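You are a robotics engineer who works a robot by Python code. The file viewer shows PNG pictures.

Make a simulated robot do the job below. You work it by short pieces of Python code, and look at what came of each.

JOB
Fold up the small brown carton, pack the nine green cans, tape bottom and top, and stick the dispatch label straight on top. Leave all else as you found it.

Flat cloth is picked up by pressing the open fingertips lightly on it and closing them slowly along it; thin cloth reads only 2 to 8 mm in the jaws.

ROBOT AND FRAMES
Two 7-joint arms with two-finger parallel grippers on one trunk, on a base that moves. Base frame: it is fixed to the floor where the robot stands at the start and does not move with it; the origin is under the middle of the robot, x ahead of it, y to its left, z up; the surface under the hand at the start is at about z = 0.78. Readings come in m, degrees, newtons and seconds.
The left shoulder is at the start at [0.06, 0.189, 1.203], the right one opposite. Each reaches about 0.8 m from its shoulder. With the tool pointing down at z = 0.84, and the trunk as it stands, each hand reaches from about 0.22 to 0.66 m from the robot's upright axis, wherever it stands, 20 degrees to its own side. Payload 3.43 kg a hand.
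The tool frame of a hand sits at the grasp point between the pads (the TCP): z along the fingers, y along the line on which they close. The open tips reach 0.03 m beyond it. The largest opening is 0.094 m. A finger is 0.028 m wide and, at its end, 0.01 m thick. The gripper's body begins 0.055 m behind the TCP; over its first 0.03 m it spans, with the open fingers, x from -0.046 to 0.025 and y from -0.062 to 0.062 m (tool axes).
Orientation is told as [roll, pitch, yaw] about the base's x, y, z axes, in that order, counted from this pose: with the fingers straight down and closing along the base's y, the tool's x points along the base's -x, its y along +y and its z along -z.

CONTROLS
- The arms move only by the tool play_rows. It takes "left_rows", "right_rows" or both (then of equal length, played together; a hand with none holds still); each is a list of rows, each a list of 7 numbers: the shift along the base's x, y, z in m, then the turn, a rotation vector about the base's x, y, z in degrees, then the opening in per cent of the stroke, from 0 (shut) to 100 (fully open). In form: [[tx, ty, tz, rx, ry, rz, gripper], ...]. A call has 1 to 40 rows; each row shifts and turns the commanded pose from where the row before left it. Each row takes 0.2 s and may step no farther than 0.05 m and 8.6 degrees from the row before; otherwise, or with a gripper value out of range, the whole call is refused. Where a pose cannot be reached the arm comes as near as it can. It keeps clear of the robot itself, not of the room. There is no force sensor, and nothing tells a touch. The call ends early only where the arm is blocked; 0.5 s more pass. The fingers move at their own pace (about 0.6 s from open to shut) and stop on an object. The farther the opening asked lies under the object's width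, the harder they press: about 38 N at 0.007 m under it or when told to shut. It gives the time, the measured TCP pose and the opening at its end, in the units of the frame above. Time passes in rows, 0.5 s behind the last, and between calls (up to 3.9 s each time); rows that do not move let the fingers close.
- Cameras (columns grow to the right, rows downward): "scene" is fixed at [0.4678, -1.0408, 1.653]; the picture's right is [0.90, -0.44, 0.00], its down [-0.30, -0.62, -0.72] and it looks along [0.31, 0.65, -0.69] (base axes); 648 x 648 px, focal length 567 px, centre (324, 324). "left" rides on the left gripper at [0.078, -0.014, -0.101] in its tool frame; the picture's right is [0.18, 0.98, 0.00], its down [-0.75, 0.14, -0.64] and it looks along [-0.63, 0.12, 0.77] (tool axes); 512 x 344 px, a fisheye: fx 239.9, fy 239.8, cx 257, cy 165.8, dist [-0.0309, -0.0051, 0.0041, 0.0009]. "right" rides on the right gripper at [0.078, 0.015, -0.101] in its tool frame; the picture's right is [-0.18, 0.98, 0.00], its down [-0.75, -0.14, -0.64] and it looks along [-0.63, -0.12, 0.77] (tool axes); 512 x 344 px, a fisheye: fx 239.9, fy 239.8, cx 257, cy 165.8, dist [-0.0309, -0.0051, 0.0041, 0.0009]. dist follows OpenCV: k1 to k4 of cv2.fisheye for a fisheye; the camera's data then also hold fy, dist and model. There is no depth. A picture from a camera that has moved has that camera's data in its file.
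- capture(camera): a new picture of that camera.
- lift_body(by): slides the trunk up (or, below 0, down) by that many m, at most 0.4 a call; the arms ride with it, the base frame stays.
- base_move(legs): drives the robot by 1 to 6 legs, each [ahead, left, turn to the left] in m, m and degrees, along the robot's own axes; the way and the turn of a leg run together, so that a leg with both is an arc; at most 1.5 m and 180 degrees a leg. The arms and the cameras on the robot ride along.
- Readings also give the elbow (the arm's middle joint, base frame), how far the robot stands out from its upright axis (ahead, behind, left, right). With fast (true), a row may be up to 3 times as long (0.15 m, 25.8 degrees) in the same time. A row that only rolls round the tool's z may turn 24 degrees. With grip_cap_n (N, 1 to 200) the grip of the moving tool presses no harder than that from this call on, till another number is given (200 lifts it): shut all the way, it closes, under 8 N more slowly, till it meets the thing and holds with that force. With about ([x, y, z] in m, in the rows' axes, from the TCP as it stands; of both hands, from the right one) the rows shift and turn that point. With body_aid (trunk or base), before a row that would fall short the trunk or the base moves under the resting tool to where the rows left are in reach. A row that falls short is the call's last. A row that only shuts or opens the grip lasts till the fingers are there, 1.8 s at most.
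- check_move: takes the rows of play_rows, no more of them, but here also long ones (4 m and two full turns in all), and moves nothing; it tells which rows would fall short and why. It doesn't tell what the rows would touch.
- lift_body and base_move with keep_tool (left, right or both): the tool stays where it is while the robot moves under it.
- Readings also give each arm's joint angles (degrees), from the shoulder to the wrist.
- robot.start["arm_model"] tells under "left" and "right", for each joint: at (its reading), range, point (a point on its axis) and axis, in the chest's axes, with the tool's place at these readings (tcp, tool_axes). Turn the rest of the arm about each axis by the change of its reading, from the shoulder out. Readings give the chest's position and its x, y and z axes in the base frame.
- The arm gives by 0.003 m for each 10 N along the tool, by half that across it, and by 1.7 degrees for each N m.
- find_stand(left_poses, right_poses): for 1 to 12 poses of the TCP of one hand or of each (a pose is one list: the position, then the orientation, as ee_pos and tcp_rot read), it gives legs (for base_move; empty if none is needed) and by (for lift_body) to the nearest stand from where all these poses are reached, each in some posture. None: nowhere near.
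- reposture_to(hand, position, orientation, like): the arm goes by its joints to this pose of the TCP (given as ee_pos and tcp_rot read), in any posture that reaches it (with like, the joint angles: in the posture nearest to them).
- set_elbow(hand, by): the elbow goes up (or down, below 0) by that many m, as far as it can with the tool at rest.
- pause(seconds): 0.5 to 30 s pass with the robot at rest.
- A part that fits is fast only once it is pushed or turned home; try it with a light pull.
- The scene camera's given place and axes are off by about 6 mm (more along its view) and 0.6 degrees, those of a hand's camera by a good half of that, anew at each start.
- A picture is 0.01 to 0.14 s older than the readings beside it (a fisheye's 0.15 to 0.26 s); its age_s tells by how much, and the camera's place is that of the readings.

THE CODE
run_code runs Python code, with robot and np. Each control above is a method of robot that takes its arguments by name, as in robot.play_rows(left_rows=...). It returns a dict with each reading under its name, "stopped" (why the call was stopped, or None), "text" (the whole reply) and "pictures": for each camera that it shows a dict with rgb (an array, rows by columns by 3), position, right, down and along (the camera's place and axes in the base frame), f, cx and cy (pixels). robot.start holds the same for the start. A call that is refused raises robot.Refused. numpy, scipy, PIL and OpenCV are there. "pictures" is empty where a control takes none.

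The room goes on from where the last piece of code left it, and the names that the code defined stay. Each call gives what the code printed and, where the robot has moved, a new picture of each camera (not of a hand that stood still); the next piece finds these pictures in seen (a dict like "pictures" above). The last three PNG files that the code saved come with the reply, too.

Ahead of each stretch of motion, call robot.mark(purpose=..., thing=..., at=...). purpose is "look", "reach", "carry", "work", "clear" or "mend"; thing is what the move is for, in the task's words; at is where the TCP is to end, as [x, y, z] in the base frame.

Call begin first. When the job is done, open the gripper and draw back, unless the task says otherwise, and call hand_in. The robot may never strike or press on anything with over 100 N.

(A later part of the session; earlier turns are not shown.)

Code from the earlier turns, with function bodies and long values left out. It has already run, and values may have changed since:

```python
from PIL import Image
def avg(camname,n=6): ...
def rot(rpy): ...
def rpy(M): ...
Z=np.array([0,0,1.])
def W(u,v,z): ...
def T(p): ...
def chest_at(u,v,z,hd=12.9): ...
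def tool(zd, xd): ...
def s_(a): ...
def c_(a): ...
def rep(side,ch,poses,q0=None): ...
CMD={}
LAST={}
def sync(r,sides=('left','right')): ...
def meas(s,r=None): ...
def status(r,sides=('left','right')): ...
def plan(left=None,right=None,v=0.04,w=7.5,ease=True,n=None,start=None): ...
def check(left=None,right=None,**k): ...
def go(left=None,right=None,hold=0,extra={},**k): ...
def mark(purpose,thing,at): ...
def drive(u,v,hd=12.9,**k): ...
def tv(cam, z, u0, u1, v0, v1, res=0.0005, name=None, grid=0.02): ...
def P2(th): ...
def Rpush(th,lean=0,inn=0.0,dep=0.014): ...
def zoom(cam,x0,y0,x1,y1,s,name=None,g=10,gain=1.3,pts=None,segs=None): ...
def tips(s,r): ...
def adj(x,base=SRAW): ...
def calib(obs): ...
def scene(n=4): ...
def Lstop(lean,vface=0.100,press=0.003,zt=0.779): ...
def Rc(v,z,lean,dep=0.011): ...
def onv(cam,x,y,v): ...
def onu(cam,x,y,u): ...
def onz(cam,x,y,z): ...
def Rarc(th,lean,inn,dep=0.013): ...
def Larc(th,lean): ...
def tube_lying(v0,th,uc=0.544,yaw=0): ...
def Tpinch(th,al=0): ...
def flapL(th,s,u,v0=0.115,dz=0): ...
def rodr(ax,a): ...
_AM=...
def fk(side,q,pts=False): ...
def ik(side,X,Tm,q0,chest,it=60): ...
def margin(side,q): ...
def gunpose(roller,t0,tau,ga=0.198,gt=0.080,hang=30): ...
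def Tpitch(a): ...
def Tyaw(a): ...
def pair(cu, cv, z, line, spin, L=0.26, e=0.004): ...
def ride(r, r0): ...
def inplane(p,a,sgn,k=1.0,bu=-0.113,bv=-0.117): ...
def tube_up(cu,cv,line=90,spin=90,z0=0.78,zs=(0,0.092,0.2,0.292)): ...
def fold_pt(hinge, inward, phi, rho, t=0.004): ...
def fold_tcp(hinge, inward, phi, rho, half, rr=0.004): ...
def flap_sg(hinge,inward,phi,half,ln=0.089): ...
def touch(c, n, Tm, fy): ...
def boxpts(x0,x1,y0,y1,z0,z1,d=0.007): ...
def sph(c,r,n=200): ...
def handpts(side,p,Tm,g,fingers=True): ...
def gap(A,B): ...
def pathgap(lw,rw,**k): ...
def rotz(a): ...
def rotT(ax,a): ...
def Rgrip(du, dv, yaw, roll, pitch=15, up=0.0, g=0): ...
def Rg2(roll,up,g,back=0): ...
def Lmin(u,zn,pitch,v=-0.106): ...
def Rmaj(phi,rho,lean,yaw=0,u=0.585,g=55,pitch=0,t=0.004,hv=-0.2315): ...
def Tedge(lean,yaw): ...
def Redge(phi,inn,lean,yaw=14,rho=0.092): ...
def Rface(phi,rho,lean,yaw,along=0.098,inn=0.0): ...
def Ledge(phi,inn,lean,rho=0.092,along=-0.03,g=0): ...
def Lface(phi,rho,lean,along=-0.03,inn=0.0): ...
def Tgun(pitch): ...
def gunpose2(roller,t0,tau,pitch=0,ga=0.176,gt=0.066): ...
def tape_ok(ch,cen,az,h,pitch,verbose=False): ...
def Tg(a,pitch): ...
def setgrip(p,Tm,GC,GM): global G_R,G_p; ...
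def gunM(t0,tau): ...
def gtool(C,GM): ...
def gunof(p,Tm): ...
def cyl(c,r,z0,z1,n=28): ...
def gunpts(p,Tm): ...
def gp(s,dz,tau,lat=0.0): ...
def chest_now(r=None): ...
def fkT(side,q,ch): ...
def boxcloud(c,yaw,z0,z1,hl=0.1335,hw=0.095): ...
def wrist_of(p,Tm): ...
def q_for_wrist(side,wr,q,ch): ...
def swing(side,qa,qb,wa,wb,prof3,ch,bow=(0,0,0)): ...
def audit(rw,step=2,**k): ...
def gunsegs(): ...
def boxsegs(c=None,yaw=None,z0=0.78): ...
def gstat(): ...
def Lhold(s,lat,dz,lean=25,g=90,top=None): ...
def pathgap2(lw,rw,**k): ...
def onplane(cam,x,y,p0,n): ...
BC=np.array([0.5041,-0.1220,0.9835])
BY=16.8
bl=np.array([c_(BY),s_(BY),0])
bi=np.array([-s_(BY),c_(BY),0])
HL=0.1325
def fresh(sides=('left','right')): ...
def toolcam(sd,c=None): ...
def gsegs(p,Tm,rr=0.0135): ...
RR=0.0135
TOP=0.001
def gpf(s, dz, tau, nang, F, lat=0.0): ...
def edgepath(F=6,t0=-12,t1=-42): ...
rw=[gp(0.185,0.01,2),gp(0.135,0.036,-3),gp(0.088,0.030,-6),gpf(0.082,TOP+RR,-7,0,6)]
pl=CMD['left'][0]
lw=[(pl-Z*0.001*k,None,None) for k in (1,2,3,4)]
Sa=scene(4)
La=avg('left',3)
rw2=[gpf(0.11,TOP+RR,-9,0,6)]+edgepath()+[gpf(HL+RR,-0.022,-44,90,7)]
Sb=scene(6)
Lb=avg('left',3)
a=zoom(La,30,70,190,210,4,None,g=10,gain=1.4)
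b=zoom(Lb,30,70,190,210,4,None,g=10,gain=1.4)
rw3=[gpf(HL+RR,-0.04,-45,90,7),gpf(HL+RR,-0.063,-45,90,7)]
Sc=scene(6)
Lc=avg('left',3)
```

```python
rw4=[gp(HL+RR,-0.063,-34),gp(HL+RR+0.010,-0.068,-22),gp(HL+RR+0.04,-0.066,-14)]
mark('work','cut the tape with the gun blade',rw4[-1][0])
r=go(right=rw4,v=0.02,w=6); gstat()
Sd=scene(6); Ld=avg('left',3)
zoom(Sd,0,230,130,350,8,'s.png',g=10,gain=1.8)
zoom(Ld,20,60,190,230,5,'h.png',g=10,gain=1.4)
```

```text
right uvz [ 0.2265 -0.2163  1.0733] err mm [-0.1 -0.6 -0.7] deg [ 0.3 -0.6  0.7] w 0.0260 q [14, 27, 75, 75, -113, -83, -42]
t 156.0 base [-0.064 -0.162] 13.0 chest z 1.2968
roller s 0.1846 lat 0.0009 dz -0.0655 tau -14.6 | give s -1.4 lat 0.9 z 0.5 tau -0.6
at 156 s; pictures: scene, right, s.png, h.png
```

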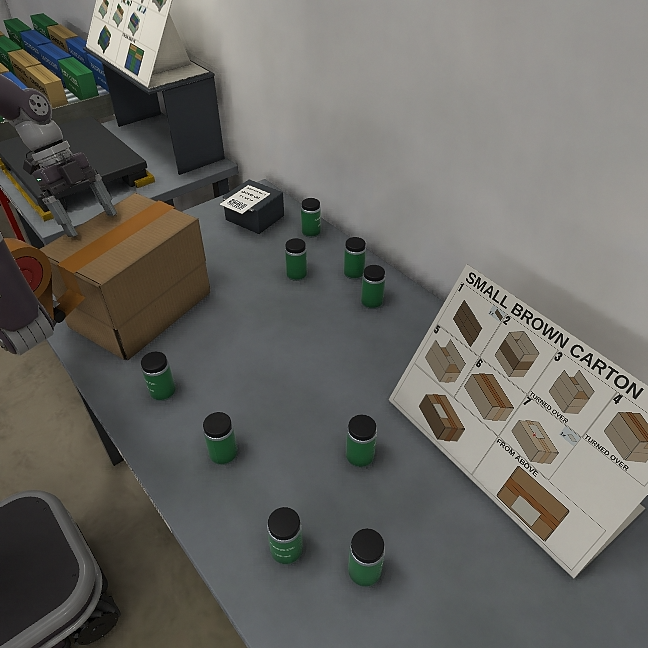

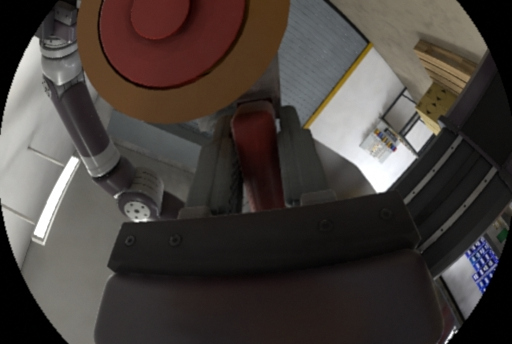

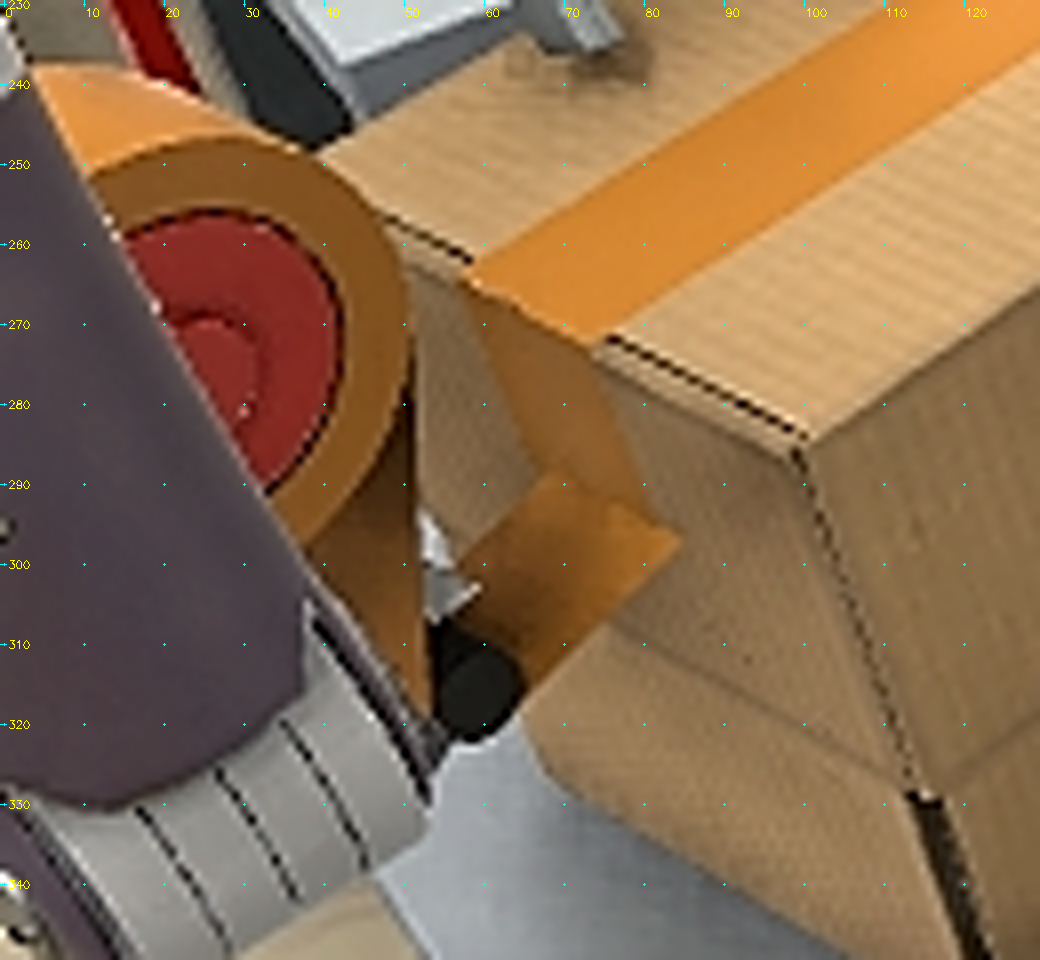

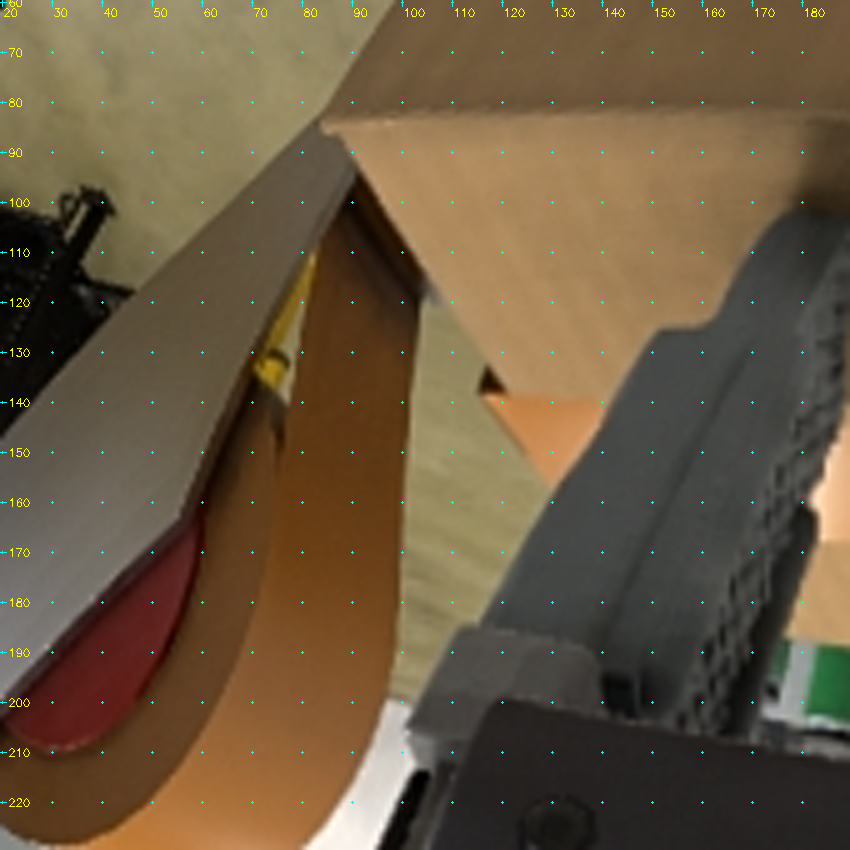

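```python
p=onplane(Sd,84.5,297,BC-bl*HL,bl); print('anchor',(p-BC)@bi,p[2]-BC[2])
rw5=[gp(0.178,-0.086,-17),gp(0.162,-0.101,-19),gp(0.1465,-0.108,-19)]
check(right=rw5,v=0.014,w=6)
r=go(right=rw5,v=0.014,w=6); gstat()
Se=scene(6); Le=avg('left',3)
zoom(Se,20,250,130,350,9,'s.png',g=10,gain=2.0)
zoom(Le,20,60,190,230,5,'h.png',g=10,gain=1.4)
```

```text
anchor -0.033010258813601506 -0.05528651942206675
6 rows: every row is in reach
right uvz [ 0.2535 -0.2116  1.0215] err mm [ 1.7 -3.5 -0.6] deg [ 0.2 -0.7  0.6] w 0.0260 q [12, 42, 72, 62, -110, -84, -46]
t 157.6 base [-0.064 -0.162] 13.0 chest z 1.2969
roller s 0.1441 lat -0.0026 dz -0.1071 tau -19.7 | give s -2.4 lat -2.6 z 0.9 tau -0.7
at 158 s; pictures: scene, right, s.png, h.png
```

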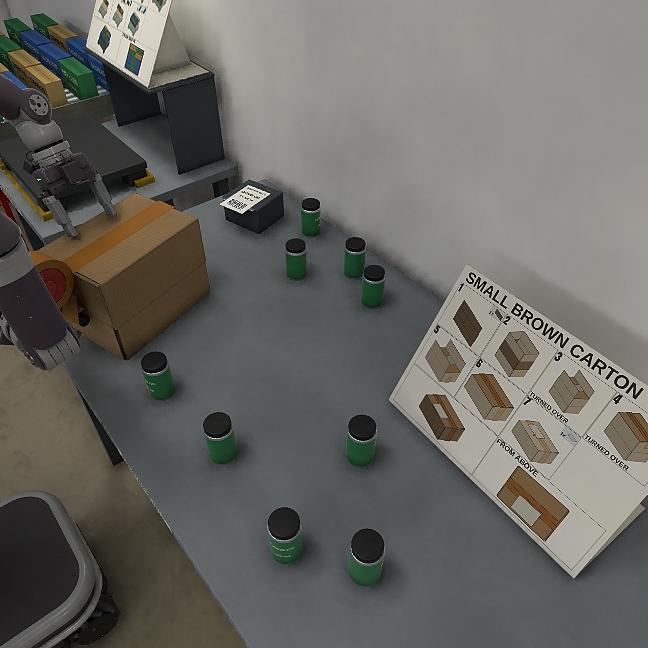

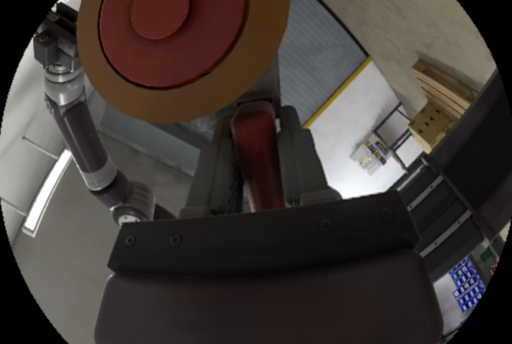

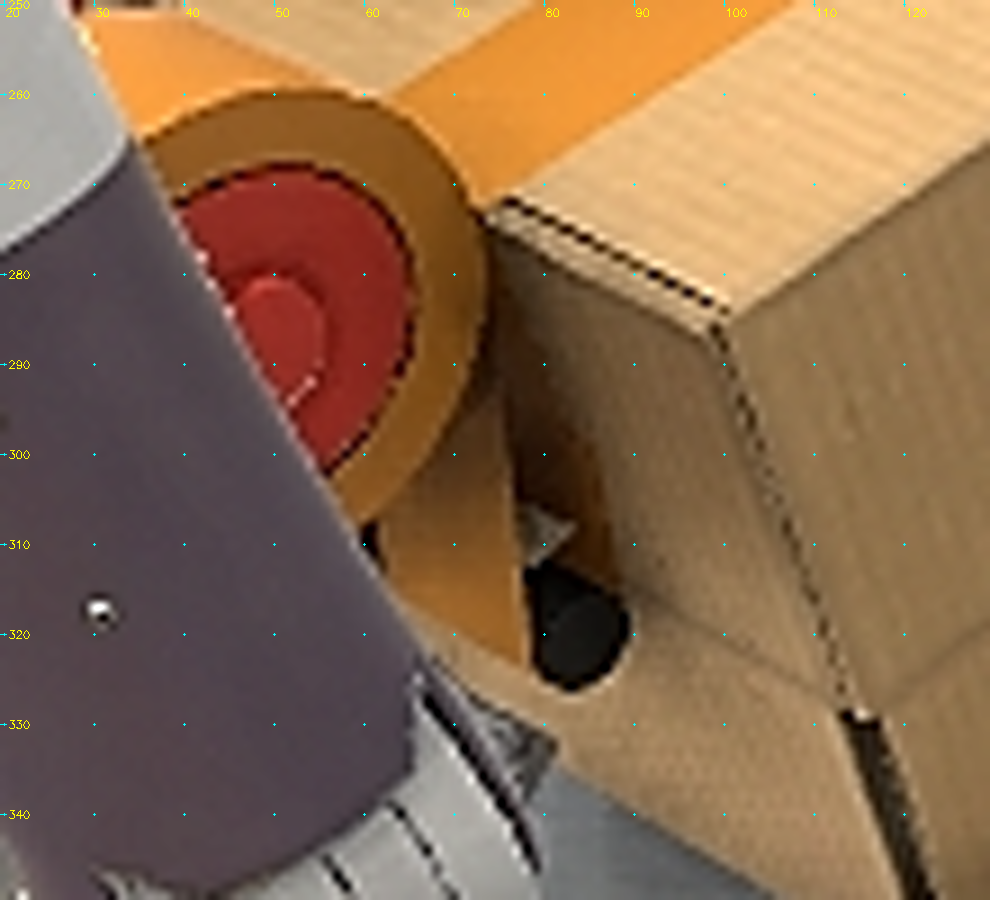

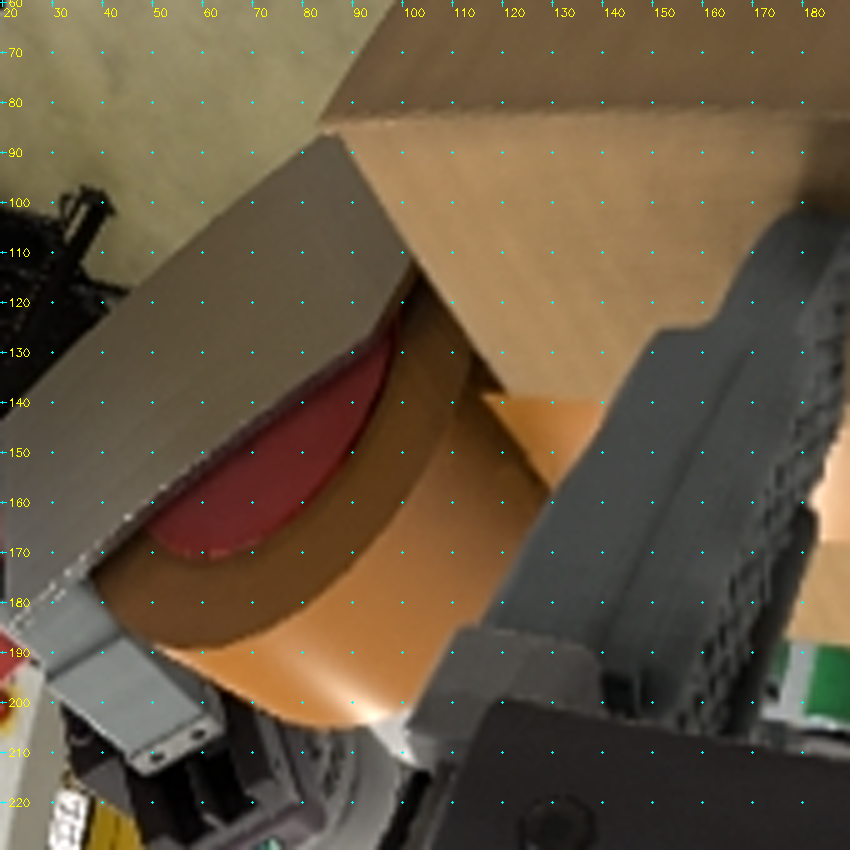

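```python
C,GM=gunof(*CMD['right'][:2])
e0=onplane(Se,83.6,319.6,C-bi*0.0245,bi); e1=onplane(Se,83.5,308,C-bi*0.0245,bi); print('roller',-(e0-BC)@bl,e0[2]-BC[2],'blade a,t',((e1-e0)@GM)[:2])
rw6=[gp(0.1475,-0.09,-16.5),gp(0.1475,-0.078,-11),gp(0.1468,-0.068,-3)]
r=go(right=rw6,v=0.012,w=3.5); gstat()
Sf=scene(6); Lf=avg('left',3); Rf=avg('right',2)
zoom(Sf,20,240,130,340,9,'s.png',g=10,gain=2.0,segs=gsegs(*rw6[-1][:2])[:12]+boxsegs())
zoom(Lf,20,60,190,230,5,'h.png',g=10,gain=1.4)
```

```text
roller 0.14700291743339491 -0.10866526856253911 blade a,t [-0.02045527 -0.01624691]
right uvz [ 0.2916 -0.1971  1.0889] err mm [-3.  -1.9 -0.6] deg [0.2 1.1 0.6] w 0.0262 q [8, 32, 64, 70, -110, -85, -20]
t 159.6 base [-0.064 -0.162] 13.0 chest z 1.2969
roller s 0.1534 lat 0.0012 dz -0.0698 tau -2.0 | give s 6.6 lat 1.2 z -1.8 tau 1.0
at 160 s; pictures: scene, right, s.png, h.png
```

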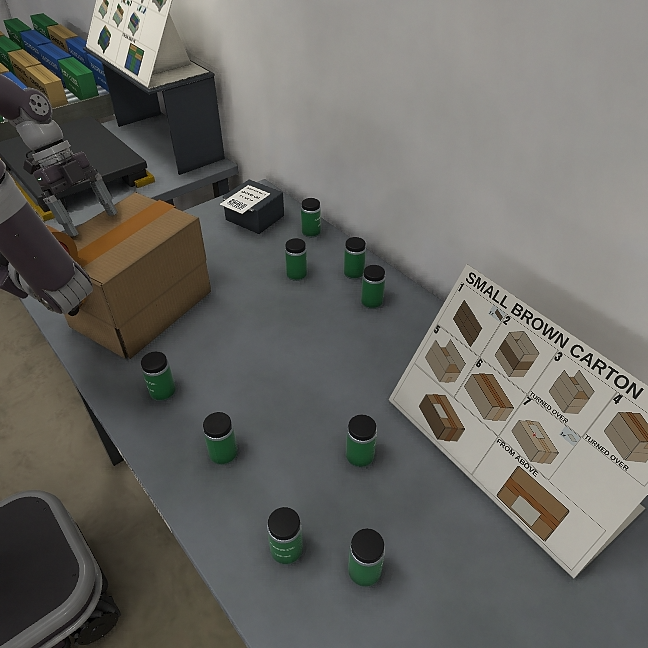

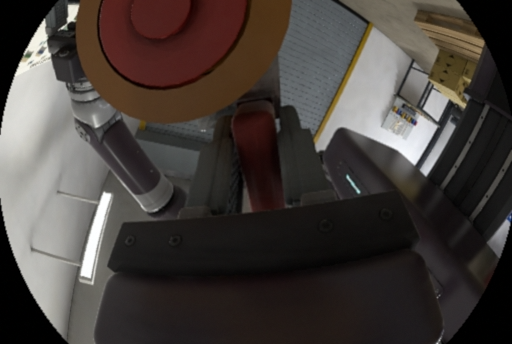

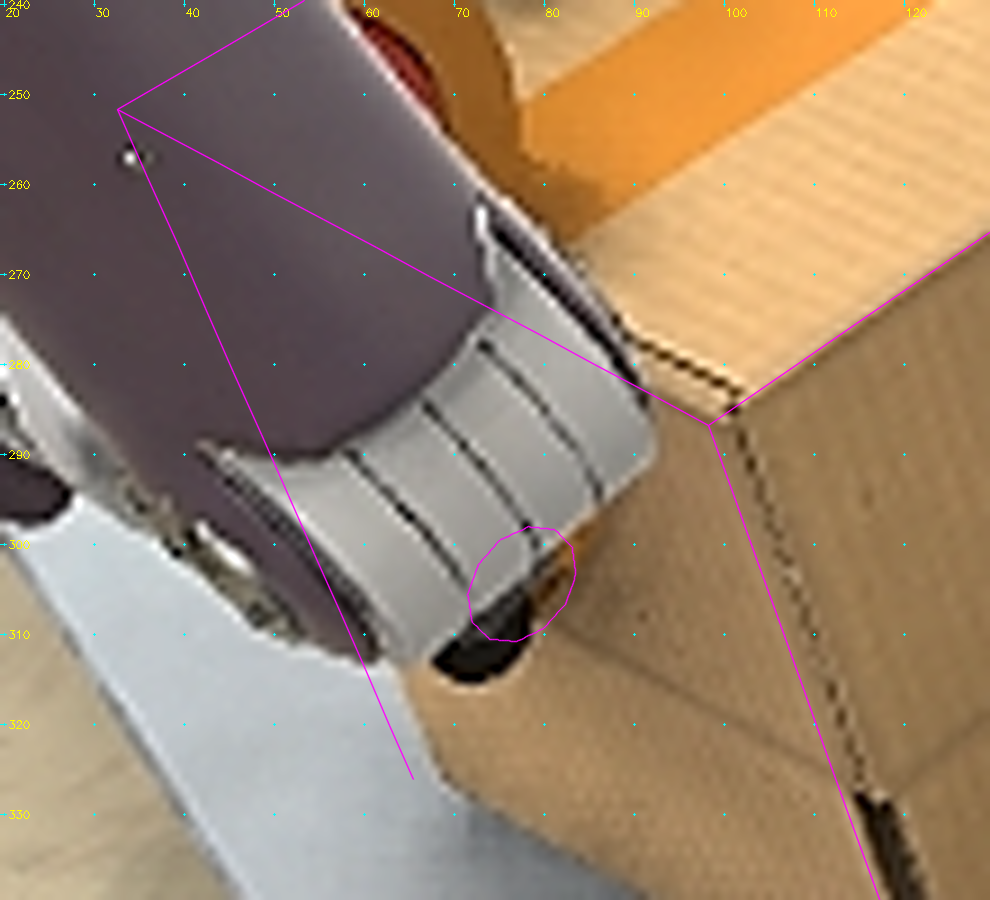

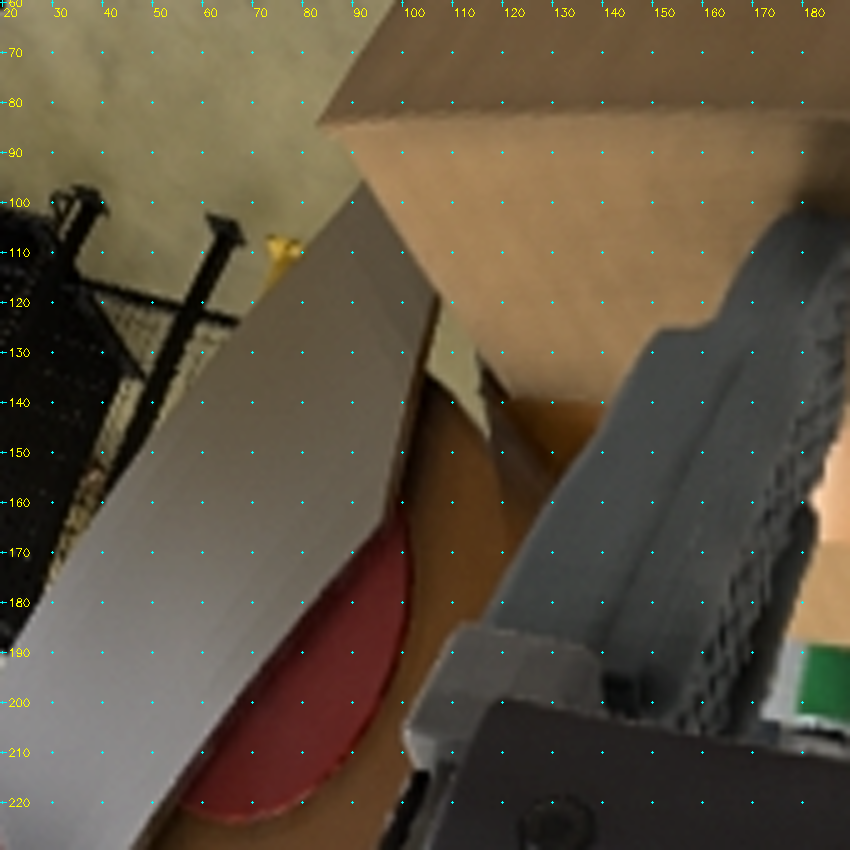

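```python
rw7=[gp(0.172,-0.083,-2),gp(0.195,-0.10,0)]
r=go(right=rw7,v=0.02,w=5); gstat()
Sg=scene(6); Lg=avg('left',3)
zoom(Sg,10,250,130,370,8,'s.png',g=10,gain=1.8,segs=gsegs(*rw7[-1][:2])[:12])
zoom(Lg,20,40,190,210,5,'h.png',g=10,gain=1.4)
```

```text
right uvz [ 0.2576 -0.2071  1.0589] err mm [ 0.3 -0.7 -2.3] deg [ 0.6 -0.7  0.5] w 0.0263 q [10, 34, 68, 72, -112, -83, -25]
t 161.0 base [-0.064 -0.162] 13.0 chest z 1.2954
roller s 0.1926 lat 0.0010 dz -0.1013 tau -0.8 | give s -2.4 lat 1.0 z -1.3 tau -0.8
at 161 s; pictures: scene, right, s.png, h.png
```

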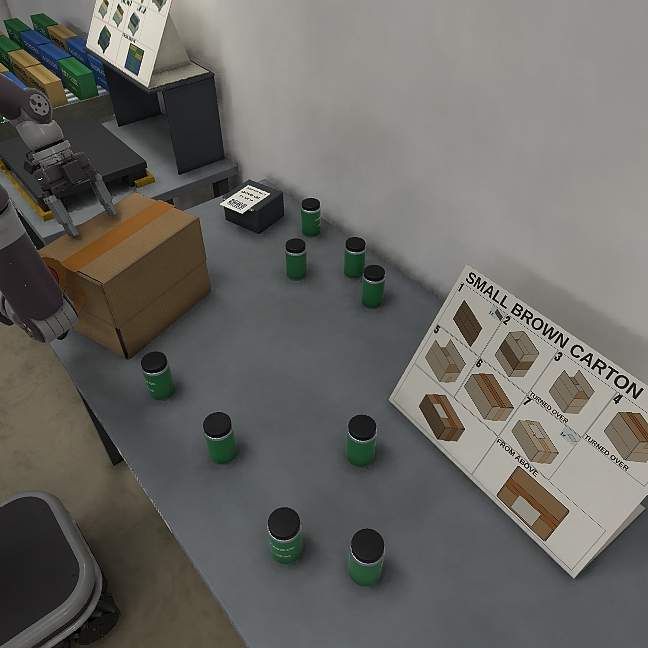

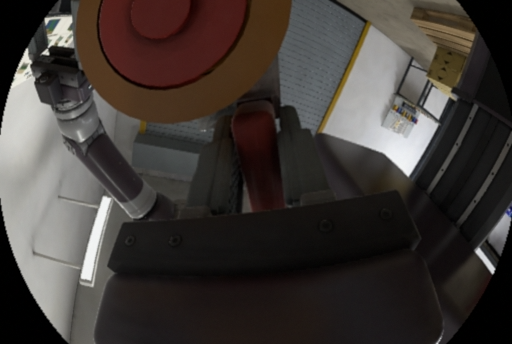

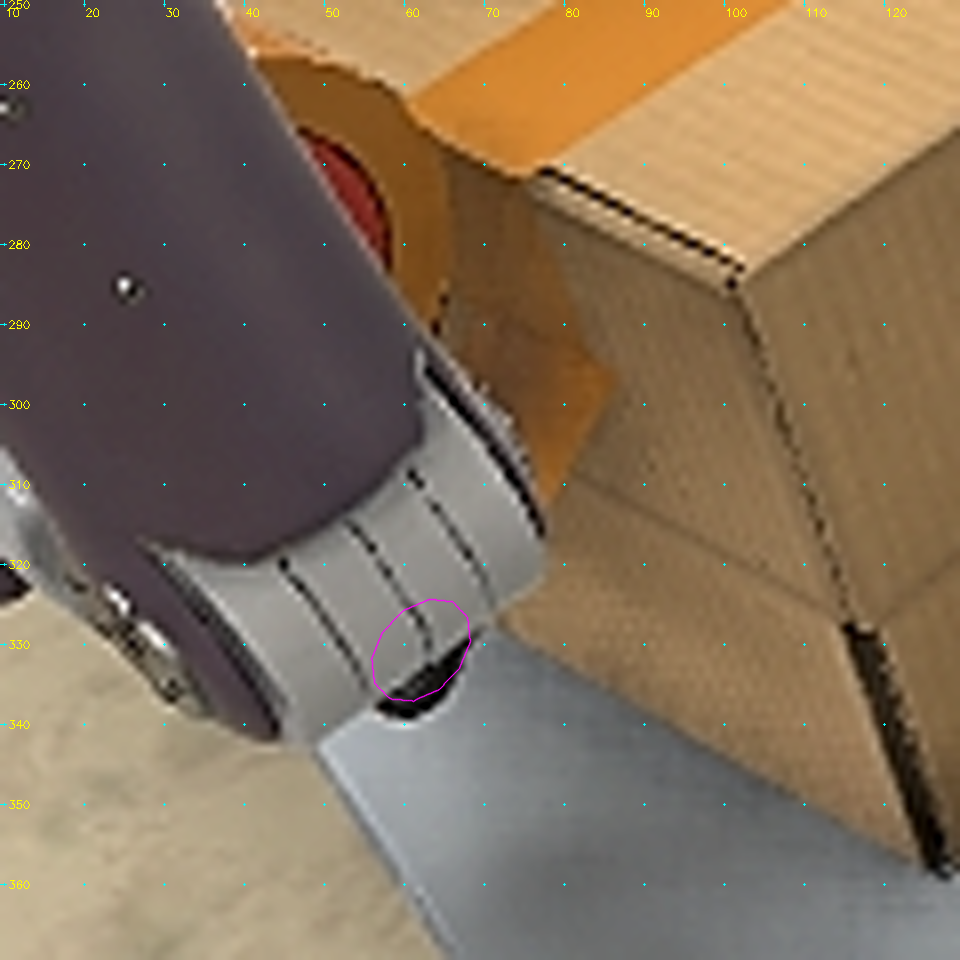

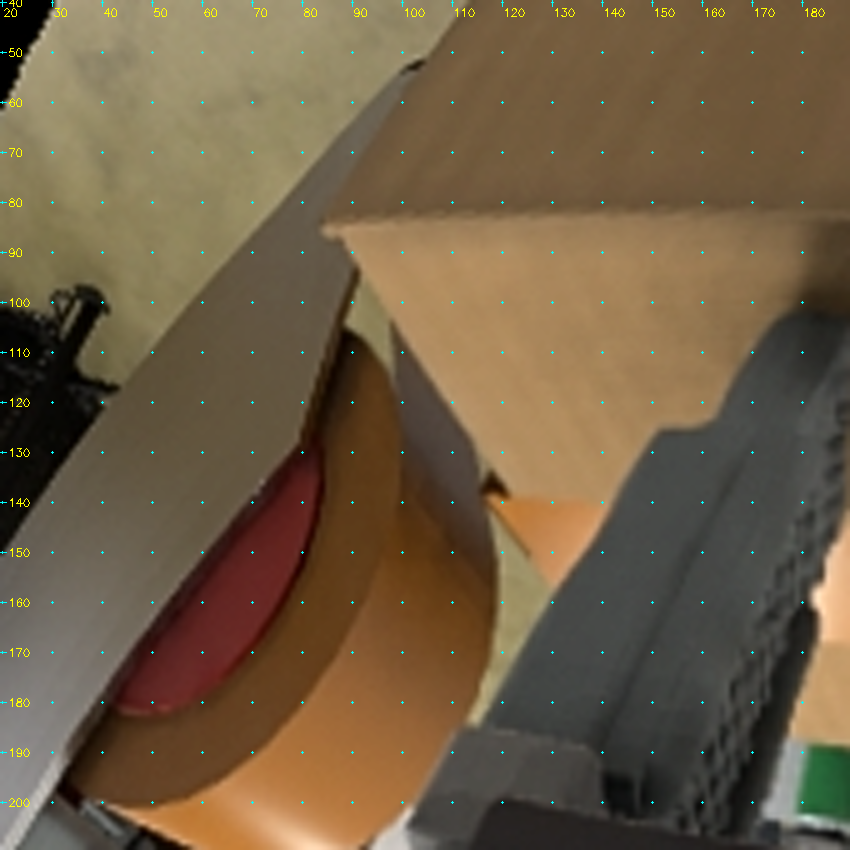

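```python
rw8=[gp(0.215,-0.127,12),gp(0.235,-0.15,23)]
BX=boxcloud(BC+bl*0.003,BY,0.78,0.985); audit(rw8+[gp(0.262,-0.185,38)],step=2,v=0.02,w=5)
check(right=rw8+[gp(0.262,-0.185,38)],v=0.02,w=5)
r=go(right=rw8,v=0.02,w=5); gstat()
Sh=scene(6); Lh=avg('left',3)
zoom(Sh,0,250,130,390,7,'s.png',g=10,gain=1.8,segs=gsegs(*rw8[-1][:2])[:12])
zoom(Lh,20,0,190,170,5,'h.png',g=10,gain=1.4)
```

```text
[ 0.26 -0.21  1.06] roller [ 0.314 -0.179  0.878] box 10 cans 124 left 80 umax 0.38
[ 0.27 -0.2   1.04] roller [ 0.298 -0.184  0.857] box 5 cans 107 left 76 umax 0.38
[ 0.29 -0.2   1.03] roller [ 0.282 -0.189  0.837] box 3 cans 90 left 79 umax 0.40
[ 0.3  -0.19  1.  ] roller [ 0.265 -0.194  0.816] box 3 cans 74 left 89 umax 0.42
[ 0.31 -0.19  0.98] roller [ 0.253 -0.198  0.798] box 3 cans 64 left 103 umax 0.43
[ 0.31 -0.19  0.98] roller [ 0.253 -0.198  0.798] box 3 cans 64 left 103 umax 0.43
9 rows: every row is in reach
right uvz [ 0.2911 -0.1977  1.0225] err mm [ 0.7 -1.3 -0.3] deg [ 0.7 -0.8  0.4] w 0.0263 q [7, 49, 57, 63, -113, -83, 2]
t 162.8 base [-0.064 -0.162] 13.0 chest z 1.2954
roller s 0.2315 lat 0.0001 dz -0.1503 tau 22.0 | give s -3.5 lat 0.1 z -0.3 tau -1.0
at 163 s; pictures: scene, right, s.png, h.png
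```

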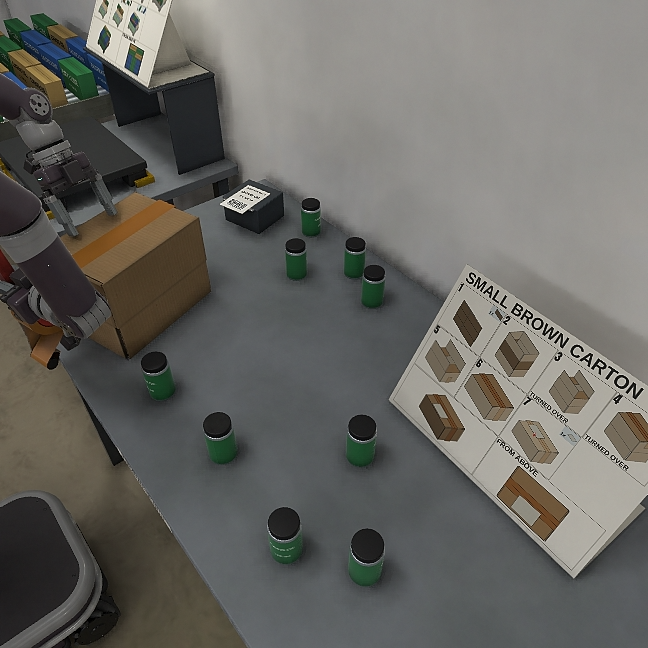

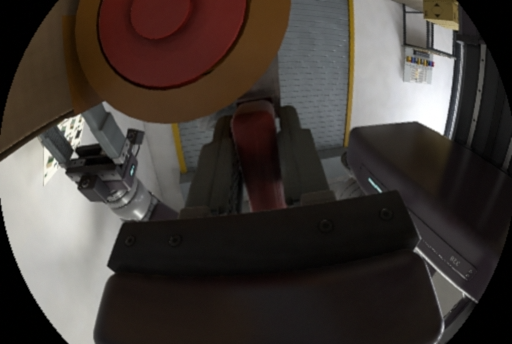

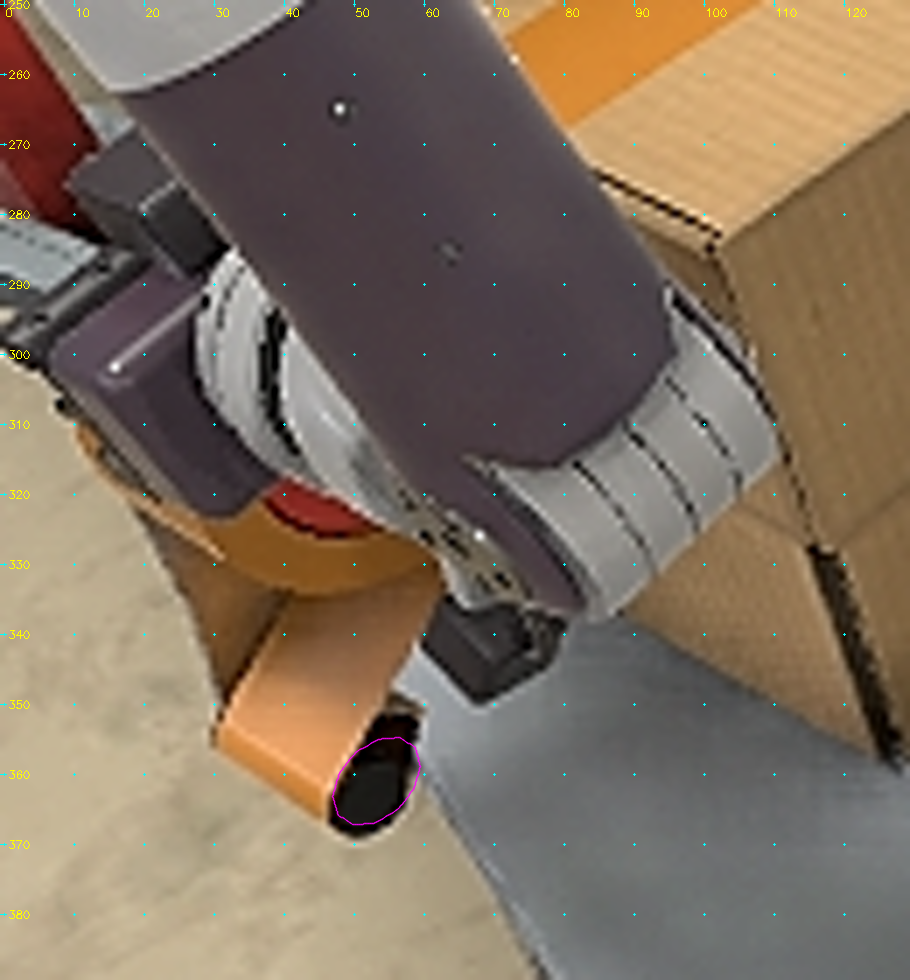

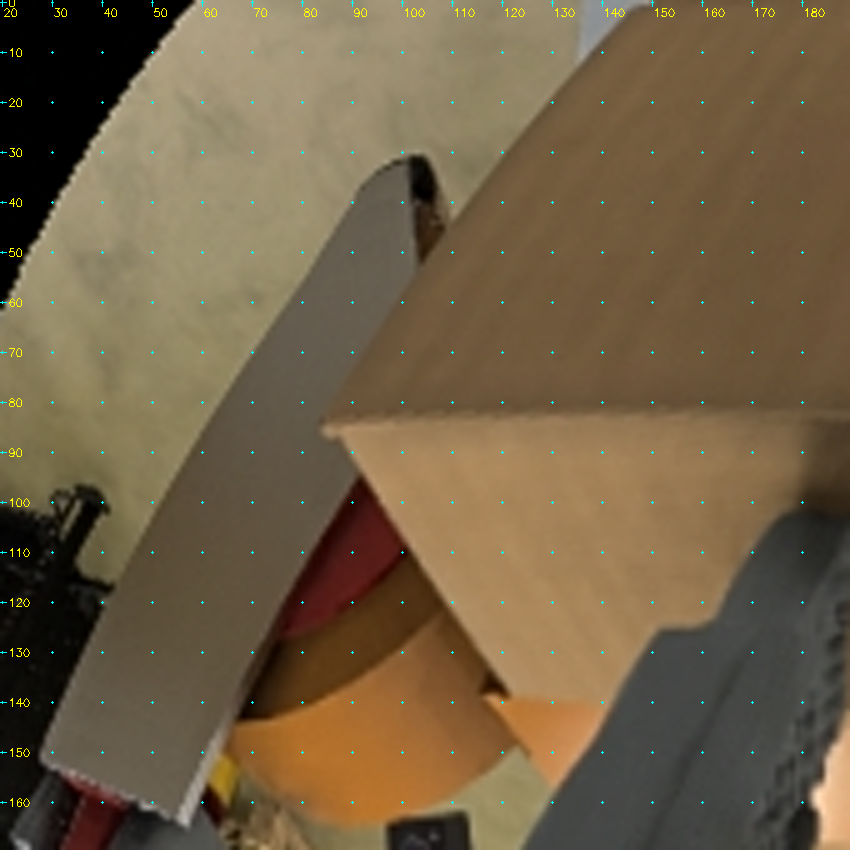

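```python
nr,fr,fl=[onz(Sh,x,y,0.9835) for x,y in [(101.3,284.8),(198,217),(134.5,192)]]; print(nr,fr,fl)
for x,y,z in [(45,221,0.78),(155,184,0.78),(28,200,0.84),(147,160,0.84),(30,247,0.78),(237,170,0.78)]: print('scale/other table',onz(Sh,x,y,z))
A=(0.16,-0.21); chA=chest_at(*A,1.30)
qR=np.array(LAST['r']['right_joint angles']); qL=np.array(LAST['r']['left_joint angles'])
GP=np.array([0.6655,-0.5027,0.819]); 
for st in [(0.16,-0.21,1.30),(0.18,-0.19,1.30),(0.18,-0.19,1.38),(0.2,-0.17,1.35)]:
    print(st); rep('right',chest_at(*st),[('above',GP+[0,0,0.1],Tgun(12)),('down',GP,Tgun(12))],[15,70,30,40,-150,-45,-50])
def Tflip(sd,yaw,ph):
    # tool toward the box; camera toward the robot (ph=0), down (90), away (180)
    b=np.array([c_(yaw),s_(yaw),0]); i=np.array([-s_(yaw),c_(yaw),0])
    return tool(i if sd=='right' else -i,-b*c_(ph)-Z*s_(ph))
def Pflip(sd,c,yaw,ph,off,g=25):
    i=np.array([-s_(yaw),c_(yaw),0]); return (np.array(c)+i*(0.0945+0.03+off)*(1 if sd=='left' else -1),Tflip(sd,yaw,ph),g)
for sd in ('right','left'):
    rep(sd,chA,[(ph,)+Pflip(sd,c,y,ph,0)[:2] for c,y,ph in [((0.507,-0.121,0.90),17.5,0),((0.51,-0.12,0.985),14,45),((0.52,-0.11,0.985),10,90),((0.53,-0.105,0.985),8,135),((0.545,-0.10,0.866),5,180)]],[10,60,50,60,-105,-100,-100])
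```

```text
[ 0.4112 -0.2493  0.9835] [ 0.6606 -0.1699  0.9835] [0.6024 0.0058 0.9835]
scale/other table [0.4645 0.3626 0.78  ]
scale/other table [0.7858 0.3479 0.78  ]
scale/other table [0.4488 0.387  0.84  ]
scale/other table [0.7926 0.3842 0.84  ]
scale/other table [0.3918 0.2705 0.78  ]
scale/other table [1.0186 0.2633 0.78  ]
(0.16, -0.21, 1.3)
  right above [  17.   60.   26.   73. -146.  -16.  -80.] 0.0 0.0
  right down [  17.   87.    6.   70. -136.  -13.  -90.] 0.0 0.0
(0.18, -0.19, 1.3)
  right above [  20.   57.   29.   74. -142.  -15.  -88.] 0.0 0.0
  right down [  20.   83.   13.   69. -129.  -12. -101.] 0.0 0.0
(0.18, -0.19, 1.38)
  right above [  20.   73.   27.   63. -136.  -13.  -93.] 0.0 0.0
  right down [  20.  105.    1.   56. -140.  -14.  -90.] 0.0 0.0
(0.2, -0.17, 1.35)
  right above [  24.   63.   34.   67. -134.  -14.  -99.] 0.0 0.0
  right down [  24.   92.   13.   61. -128.  -12. -106.] 0.0 0.0
  right 0 [   2.  146.  -24.    4. -103. -110. -170.] 61.0 46.5
  right 45 [  -0.  134.  -24.    4.  -98. -114. -170.] 125.5 79.2
  right 90 [  -6.  123.  -24.    4. -108. -114. -170.] 174.3 117.3
  right 135 [ -42.  154.  -24.    4. -162.   54. -170.] 249.8 90.1
  right 180 [ -42.  154.  -12.    4. -162.   54. -170.] 176.7 123.7
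  left 0 [  29.   48.   94.    4. -132.  -76. -170.] 89.8 72.3
  left 45 [   3.   32.   94.    4. -157.  -57. -170.] 168.6 92.9
  left 90 [ -25.   72.   94.    4. -162.   54. -170.] 252.2 78.6
  left 135 [ -23.   68.   94.    4. -162.   54. -170.] 247.3 103.3
  left 180 [ -24.   74.   94.    4. -162.   54. -170.] 182.6 138.1
at 163 s; pictures: none, as the robot has not moved
```

```python
FL=[((0.507,-0.122,0.90),17.7,0),((0.51,-0.12,0.985),14,45),((0.52,-0.11,0.985),10,90),((0.53,-0.105,0.985),8,135),((0.545,-0.10,0.866),5,180)]
for cz in (1.30,1.22):
  for sd in ('right','left'):
    rep(sd,chest_at(*A,cz),[(ph,)+Pflip(sd,c,y,ph,0)[:2] for c,y,ph in FL],[10,60,50,60,-105,-100,100])
print(robot.start['arm_model']['left']['range'])
print(np.round(_AM['left'][0],2))
```

```text
right 0 [   5.  106.   16.   39. -112.  -97.  108.] 0.0 0.0
  right 45 [   6.   78.   33.   59. -110.  -94.   55.] 0.0 0.0
  right 90 [   6.   75.   39.   57. -105.  -92.    9.] 0.0 0.0
  right 135 [   5.   73.   44.   53. -103.  -92.  -35.] 0.0 0.0
  right 180 [  5. 111.  20.  34. -99. -93. -74.] 0.0 0.0
  left 0 [  49.   89.   43.   48. -121.  -90.   90.] 0.0 0.0
  left 45 [  46.   67.   52.   60. -122.  -90.   46.] 0.0 0.0
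  left 90 [  44.   70.   48.   55. -124.  -94.    6.] 0.0 0.0
  left 135 [  42.   73.   45.   52. -124.  -96.  -36.] 0.0 0.0
  left 180 [  40.  122.    1.   32. -123. -104.  -70.] 0.0 0.0
  right 0 [   5.   80.   35.   50. -112.  -96.  104.] 0.0 0.0
  right 45 [   6.   56.   47.   64. -110.  -94.   57.] 0.0 0.0
  right 90 [   6.   53.   53.   63. -105.  -93.   12.] 0.0 0.0
  right 135 [   5.   51.   57.   59. -103.  -93.  -32.] 0.0 0.0
  right 180 [  5.  81.  48.  38. -99. -92. -77.] 0.0 0.0
  left 0 [  49.   68.   53.   63. -121.  -88.   87.] 0.0 0.0
  left 45 [  46.   48.   56.   74. -122.  -91.   46.] 0.0 0.0
  left 90 [  44.   51.   52.   69. -124.  -94.    6.] 0.0 0.0
  left 135 [  42.   54.   50.   65. -124.  -96.  -36.] 0.0 0.0
  left 180 [  40.   88.   32.   43. -124. -100.  -76.] 0.0 0.0
[[-129.0, 129.0], [-18.0, 155.0], [-26.0, 95.0], [2.0, 147.0], [-164.0, 164.0], [-115.0, 55.0], [-172.0, 172.0]]
[[-0.   -0.    1.  ]
 [-0.33  0.95  0.  ]
 [-0.33  0.95  0.  ]
 [-0.33  0.95  0.  ]
 [-0.68 -0.23  0.7 ]
 [-0.33  0.95  0.  ]
 [-0.   -0.    1.  ]]
at 163 s; pictures: none, as the robot has not moved
```

```python
BC=np.array([0.5068,-0.1218,0.9835]); BY=17.7; bl=np.array([c_(BY),s_(BY),0]); bi=np.array([-s_(BY),c_(BY),0]); BX=boxcloud(BC,BY,0.78,0.985)
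b=LAST['r']['robot x, y, heading']; B0=T([b[0],b[1],0])[:2]; OFF=np.r_[np.array(A)-B0,0]; print(B0,OFF)
ch=chest_now()
# right
pR=GP+[0,0,0.16]-OFF; qRb,_,_=ik('right',W(*pR),Tgun(12),[15,55,30,73,-146,-20,-80],ch); print(qRb.round())
wa=wrist_of(*CMD['right'][:2]); wb=wrist_of(pR,Tgun(12)); print(wa,wb)
rw=[(CMD['right'][0]+[-0.012,-0.012,0.06],CMD['right'][1],0)]+swing('right',qR,qRb,wa+[-0.012,-0.012,0.06],wb,[(0.35,-118,-68,-3),(0.65,-126,-48,-22),(0.87,-136,-31,-52)],ch,bow=(-0.03,-0.01,0.015))+[(pR,Tgun(12),0)]
# left
pL,TL,_=Pflip('left',(0.507,-0.122,0.97),17.7,0,0.05); pL=pL-OFF; qLb,_,_=ik('left',W(*pL),TL,[49,70,43,58,-121,-90,90],ch); print(qLb.round())
la_=wrist_of(*CMD['left'][:2]); lb_=wrist_of(pL,TL); print(la_,lb_)
lw=[(CMD['left'][0]+[-0.005,0.01,0.05],CMD['left'][1],80)]+[(p,Tm,g) for (p,Tm,_),g in zip(swing('left',qL,qLb,la_+[-0.005,0.01,0.05],lb_,[(0.2,5,18,-68),(0.42,-5,-16,-50),(0.72,-65,-50,22)],ch),(60,45,30))]+[(pL,TL,25)]
for x in lw: print(x[0].round(3),T(x[1][:,2]).round(2),T(x[1][:,0]).round(2))
check(left=lw,right=rw,v=0.04,w=7.5)
audit(rw,step=2,v=0.04,w=7.5); print(pathgap2(lw,rw,v=0.04,w=7.5))
rows,po=plan(lw,rw); print([int(1e3*gap(BX,handpts('left',*x))) for x in po['left']])
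```

```text
[-0.06438049 -0.1615032 ] [ 0.22438049 -0.0484968   0.        ]
[  17.   56.   10.   92. -147.  -16.  -78.]
[ 0.34305542 -0.39015875  1.06431642] [ 0.40443305 -0.47589951  1.17952026]
[  57.   74.   41.   65. -129.  -90.   90.]
[0.45422652 0.03020627 1.19241221] [0.16723896 0.28803184 0.97      ]
[ 0.468 -0.044  1.057] [ 0.09 -0.41 -0.91] [-0.2   0.88 -0.42]
[0.44  0.092 0.989] [ 0.23  0.01 -0.97] [-0.57  0.81 -0.13]
[0.436 0.177 0.955] [ 0.51  0.16 -0.84] [-0.73  0.61 -0.32]
[0.391 0.151 0.918] [ 0.71 -0.33 -0.63] [-0.67 -0.04 -0.74]
[0.23  0.093 0.97 ] [ 0.3  -0.95  0.  ] [-0.95 -0.3   0.  ]
29 rows: left hand would fall short: row 22, 23, 24, 25, 26, 27, 28 (row 22: joint 6 at its end (1 is at the shoulder); short by 0.015 m and 8.0 degrees; another posture of the arm reaches the last pose; with body_aid the robot looks for a place from which the rows are in reach)
[ 0.28 -0.2   1.05] roller [ 0.273 -0.192  0.861] box 10 cans 111 left 81 umax 0.39
[ 0.28 -0.22  1.08] roller [ 0.285 -0.236  0.889] box 15 cans 143 left 102 umax 0.38
[ 0.3  -0.27  1.06] roller [ 0.336 -0.313  0.877] box 1 cans 58 left 140 umax 0.41
[ 0.32 -0.3   1.04] roller [ 0.39  -0.365  0.872] box 8 cans 2 left 165 umax 0.44
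[ 0.34 -0.33  1.02] roller [ 0.441 -0.406  0.88 ] box 26 cans 2 left 187 umax 0.47
[ 0.35 -0.35  1.01] roller [ 0.49  -0.421  0.892] box 41 cans 6 left 199 umax 0.51
[ 0.37 -0.38  0.99] roller [ 0.533 -0.426  0.911] box 55 cans 30 left 210 umax 0.55
[ 0.39 -0.4   0.99] roller [ 0.568 -0.424  0.933] box 68 cans 48 left 221 umax 0.58
[ 0.41 -0.42  0.98] roller [ 0.594 -0.413  0.949] box 79 cans 56 left 231 umax 0.61
[ 0.43 -0.44  0.98] roller [ 0.611 -0.398  0.962] box 91 cans 61 left 244 umax 0.62
[ 0.44 -0.45  0.98] roller [ 0.618 -0.386  0.97 ] box 101 cans 58 left 251 umax 0.63
[ 0.44 -0.45  0.98] roller [ 0.618 -0.386  0.97 ] box 101 cans 58 left 251 umax 0.63
[86, 100, 118, 152, 196, 232, 265, 298, 325, 348, 359, 388, 402, 409, 416, 423, 430, 432, 432, 432, 432, 434, 436, 439, 444, 449, 455, 461, 463]
[10, 38, 33, 26, 50, 85, 107, 123, 140, 153, 157, 159, 161, 163, 166, 164, 162, 161, 160, 158, 158, 157, 157, 157, 158, 159, 162, 167, 171]
at 163 s; pictures: scene
```

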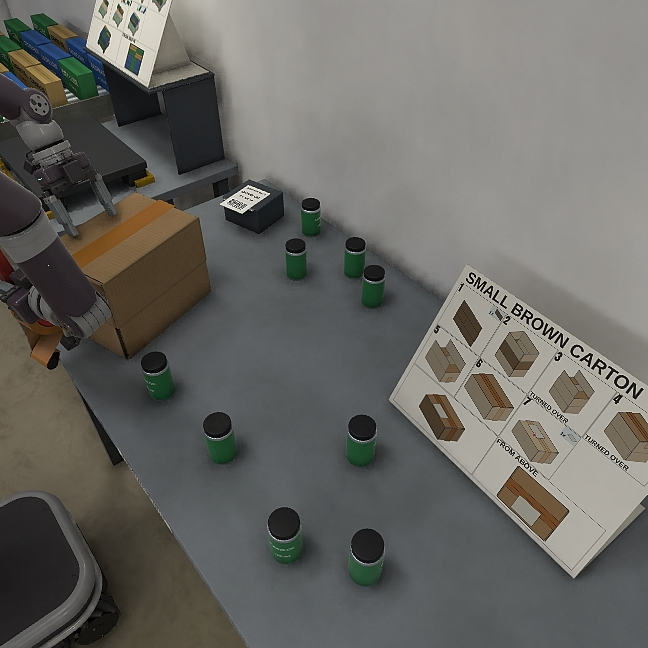

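```python
up=np.array([-0.015,-0.015,0.11])
rpts=[(CMD['right'][0]+up*0.5,CMD['right'][1],0),(CMD['right'][0]+up,CMD['right'][1],0)]+swing('right',qR,qRb,wa+up,wb,[(0.3,-118,-68,-3),(0.6,-126,-48,-22),(0.85,-136,-31,-52)],ch,bow=(-0.025,-0.015,0.04))+[(pR,Tgun(12),0)]
upl=np.array([-0.005,0.01,0.05])
def ltry(prof,gs):
    return [(CMD['left'][0]+upl,CMD['left'][1],80)]+[(p,Tm,g) for (p,Tm,_),g in zip(swing('left',qL,qLb,la_+upl,lb_,prof,ch,bow=(0,0,0.03)),gs)]+[(pL,TL,25)]
for prof in ([(0.2,0,20,-62),(0.35,0,-10,-55),(0.5,-8,-42,-42),(0.75,-65,-62,22)],[(0.2,0,20,-62),(0.35,0,-15,-55),(0.5,-5,-55,-42),(0.75,-65,-70,22)]):
    lw=ltry(prof,(60,45,35,28)); check(left=lw,right=rpts,v=0.04,w=7.5)
audit(rpts,step=2,v=0.04,w=7.5)
```

```text
33 rows: left hand would fall short: row 12, 13, 14, 22, 23, 24, 25, 26, 27, 28, 29, 30, 31, 32, 33 (row 12: joint 3, 7 at its end (1 is at the shoulder); short by 0.017 m and 6.0 degrees; another posture of the arm reaches the last pose; with body_aid the robot looks for a place from which the rows are in reach)
35 rows: left hand would fall short: row 11, 12, 13, 14, 15, 23, 24, 25, 26, 27, 28, 29, 30, 31, 32, 33, 34, 35 (row 11: joint 3 at its end (1 is at the shoulder); short by 0.009 m and 4.0 degrees; another posture of the arm reaches the last pose; with body_aid the robot looks for a place from which the rows are in reach)
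[ 0.29 -0.2   1.04] roller [ 0.277 -0.192  0.852] box 6 cans 102 left 79 umax 0.40
[ 0.28 -0.21  1.12] roller [ 0.265 -0.202  0.935] box 41 cans 177 left 97 umax 0.39
[ 0.29 -0.23  1.12] roller [ 0.305 -0.253  0.936] box 31 cans 130 left 118 umax 0.39
[ 0.32 -0.27  1.1 ] roller [ 0.363 -0.319  0.927] box 7 cans 55 left 154 umax 0.43
[ 0.33 -0.3   1.08] roller [ 0.414 -0.373  0.923] box 38 cans 15 left 180 umax 0.46
[ 0.35 -0.33  1.06] roller [ 0.461 -0.415  0.927] box 61 cans 19 left 200 umax 0.48
[ 0.36 -0.36  1.04] roller [ 0.506 -0.43   0.934] box 62 cans 46 left 209 umax 0.52
[ 0.38 -0.38  1.02] roller [ 0.544 -0.433  0.945] box 66 cans 63 left 217 umax 0.56
[ 0.39 -0.4   1.01] roller [ 0.575 -0.429  0.958] box 74 cans 70 left 226 umax 0.59
[ 0.41 -0.42  0.99] roller [ 0.598 -0.416  0.964] box 83 cans 69 left 234 umax 0.61
[ 0.43 -0.44  0.98] roller [ 0.612 -0.399  0.969] box 93 cans 66 left 245 umax 0.63
[ 0.44 -0.45  0.98] roller [ 0.618 -0.386  0.97 ] box 101 cans 58 left 251 umax 0.63
[ 0.44 -0.45  0.98] roller [ 0.618 -0.386  0.97 ] box 101 cans 58 left 251 umax 0.63
at 163 s; pictures: scene
```

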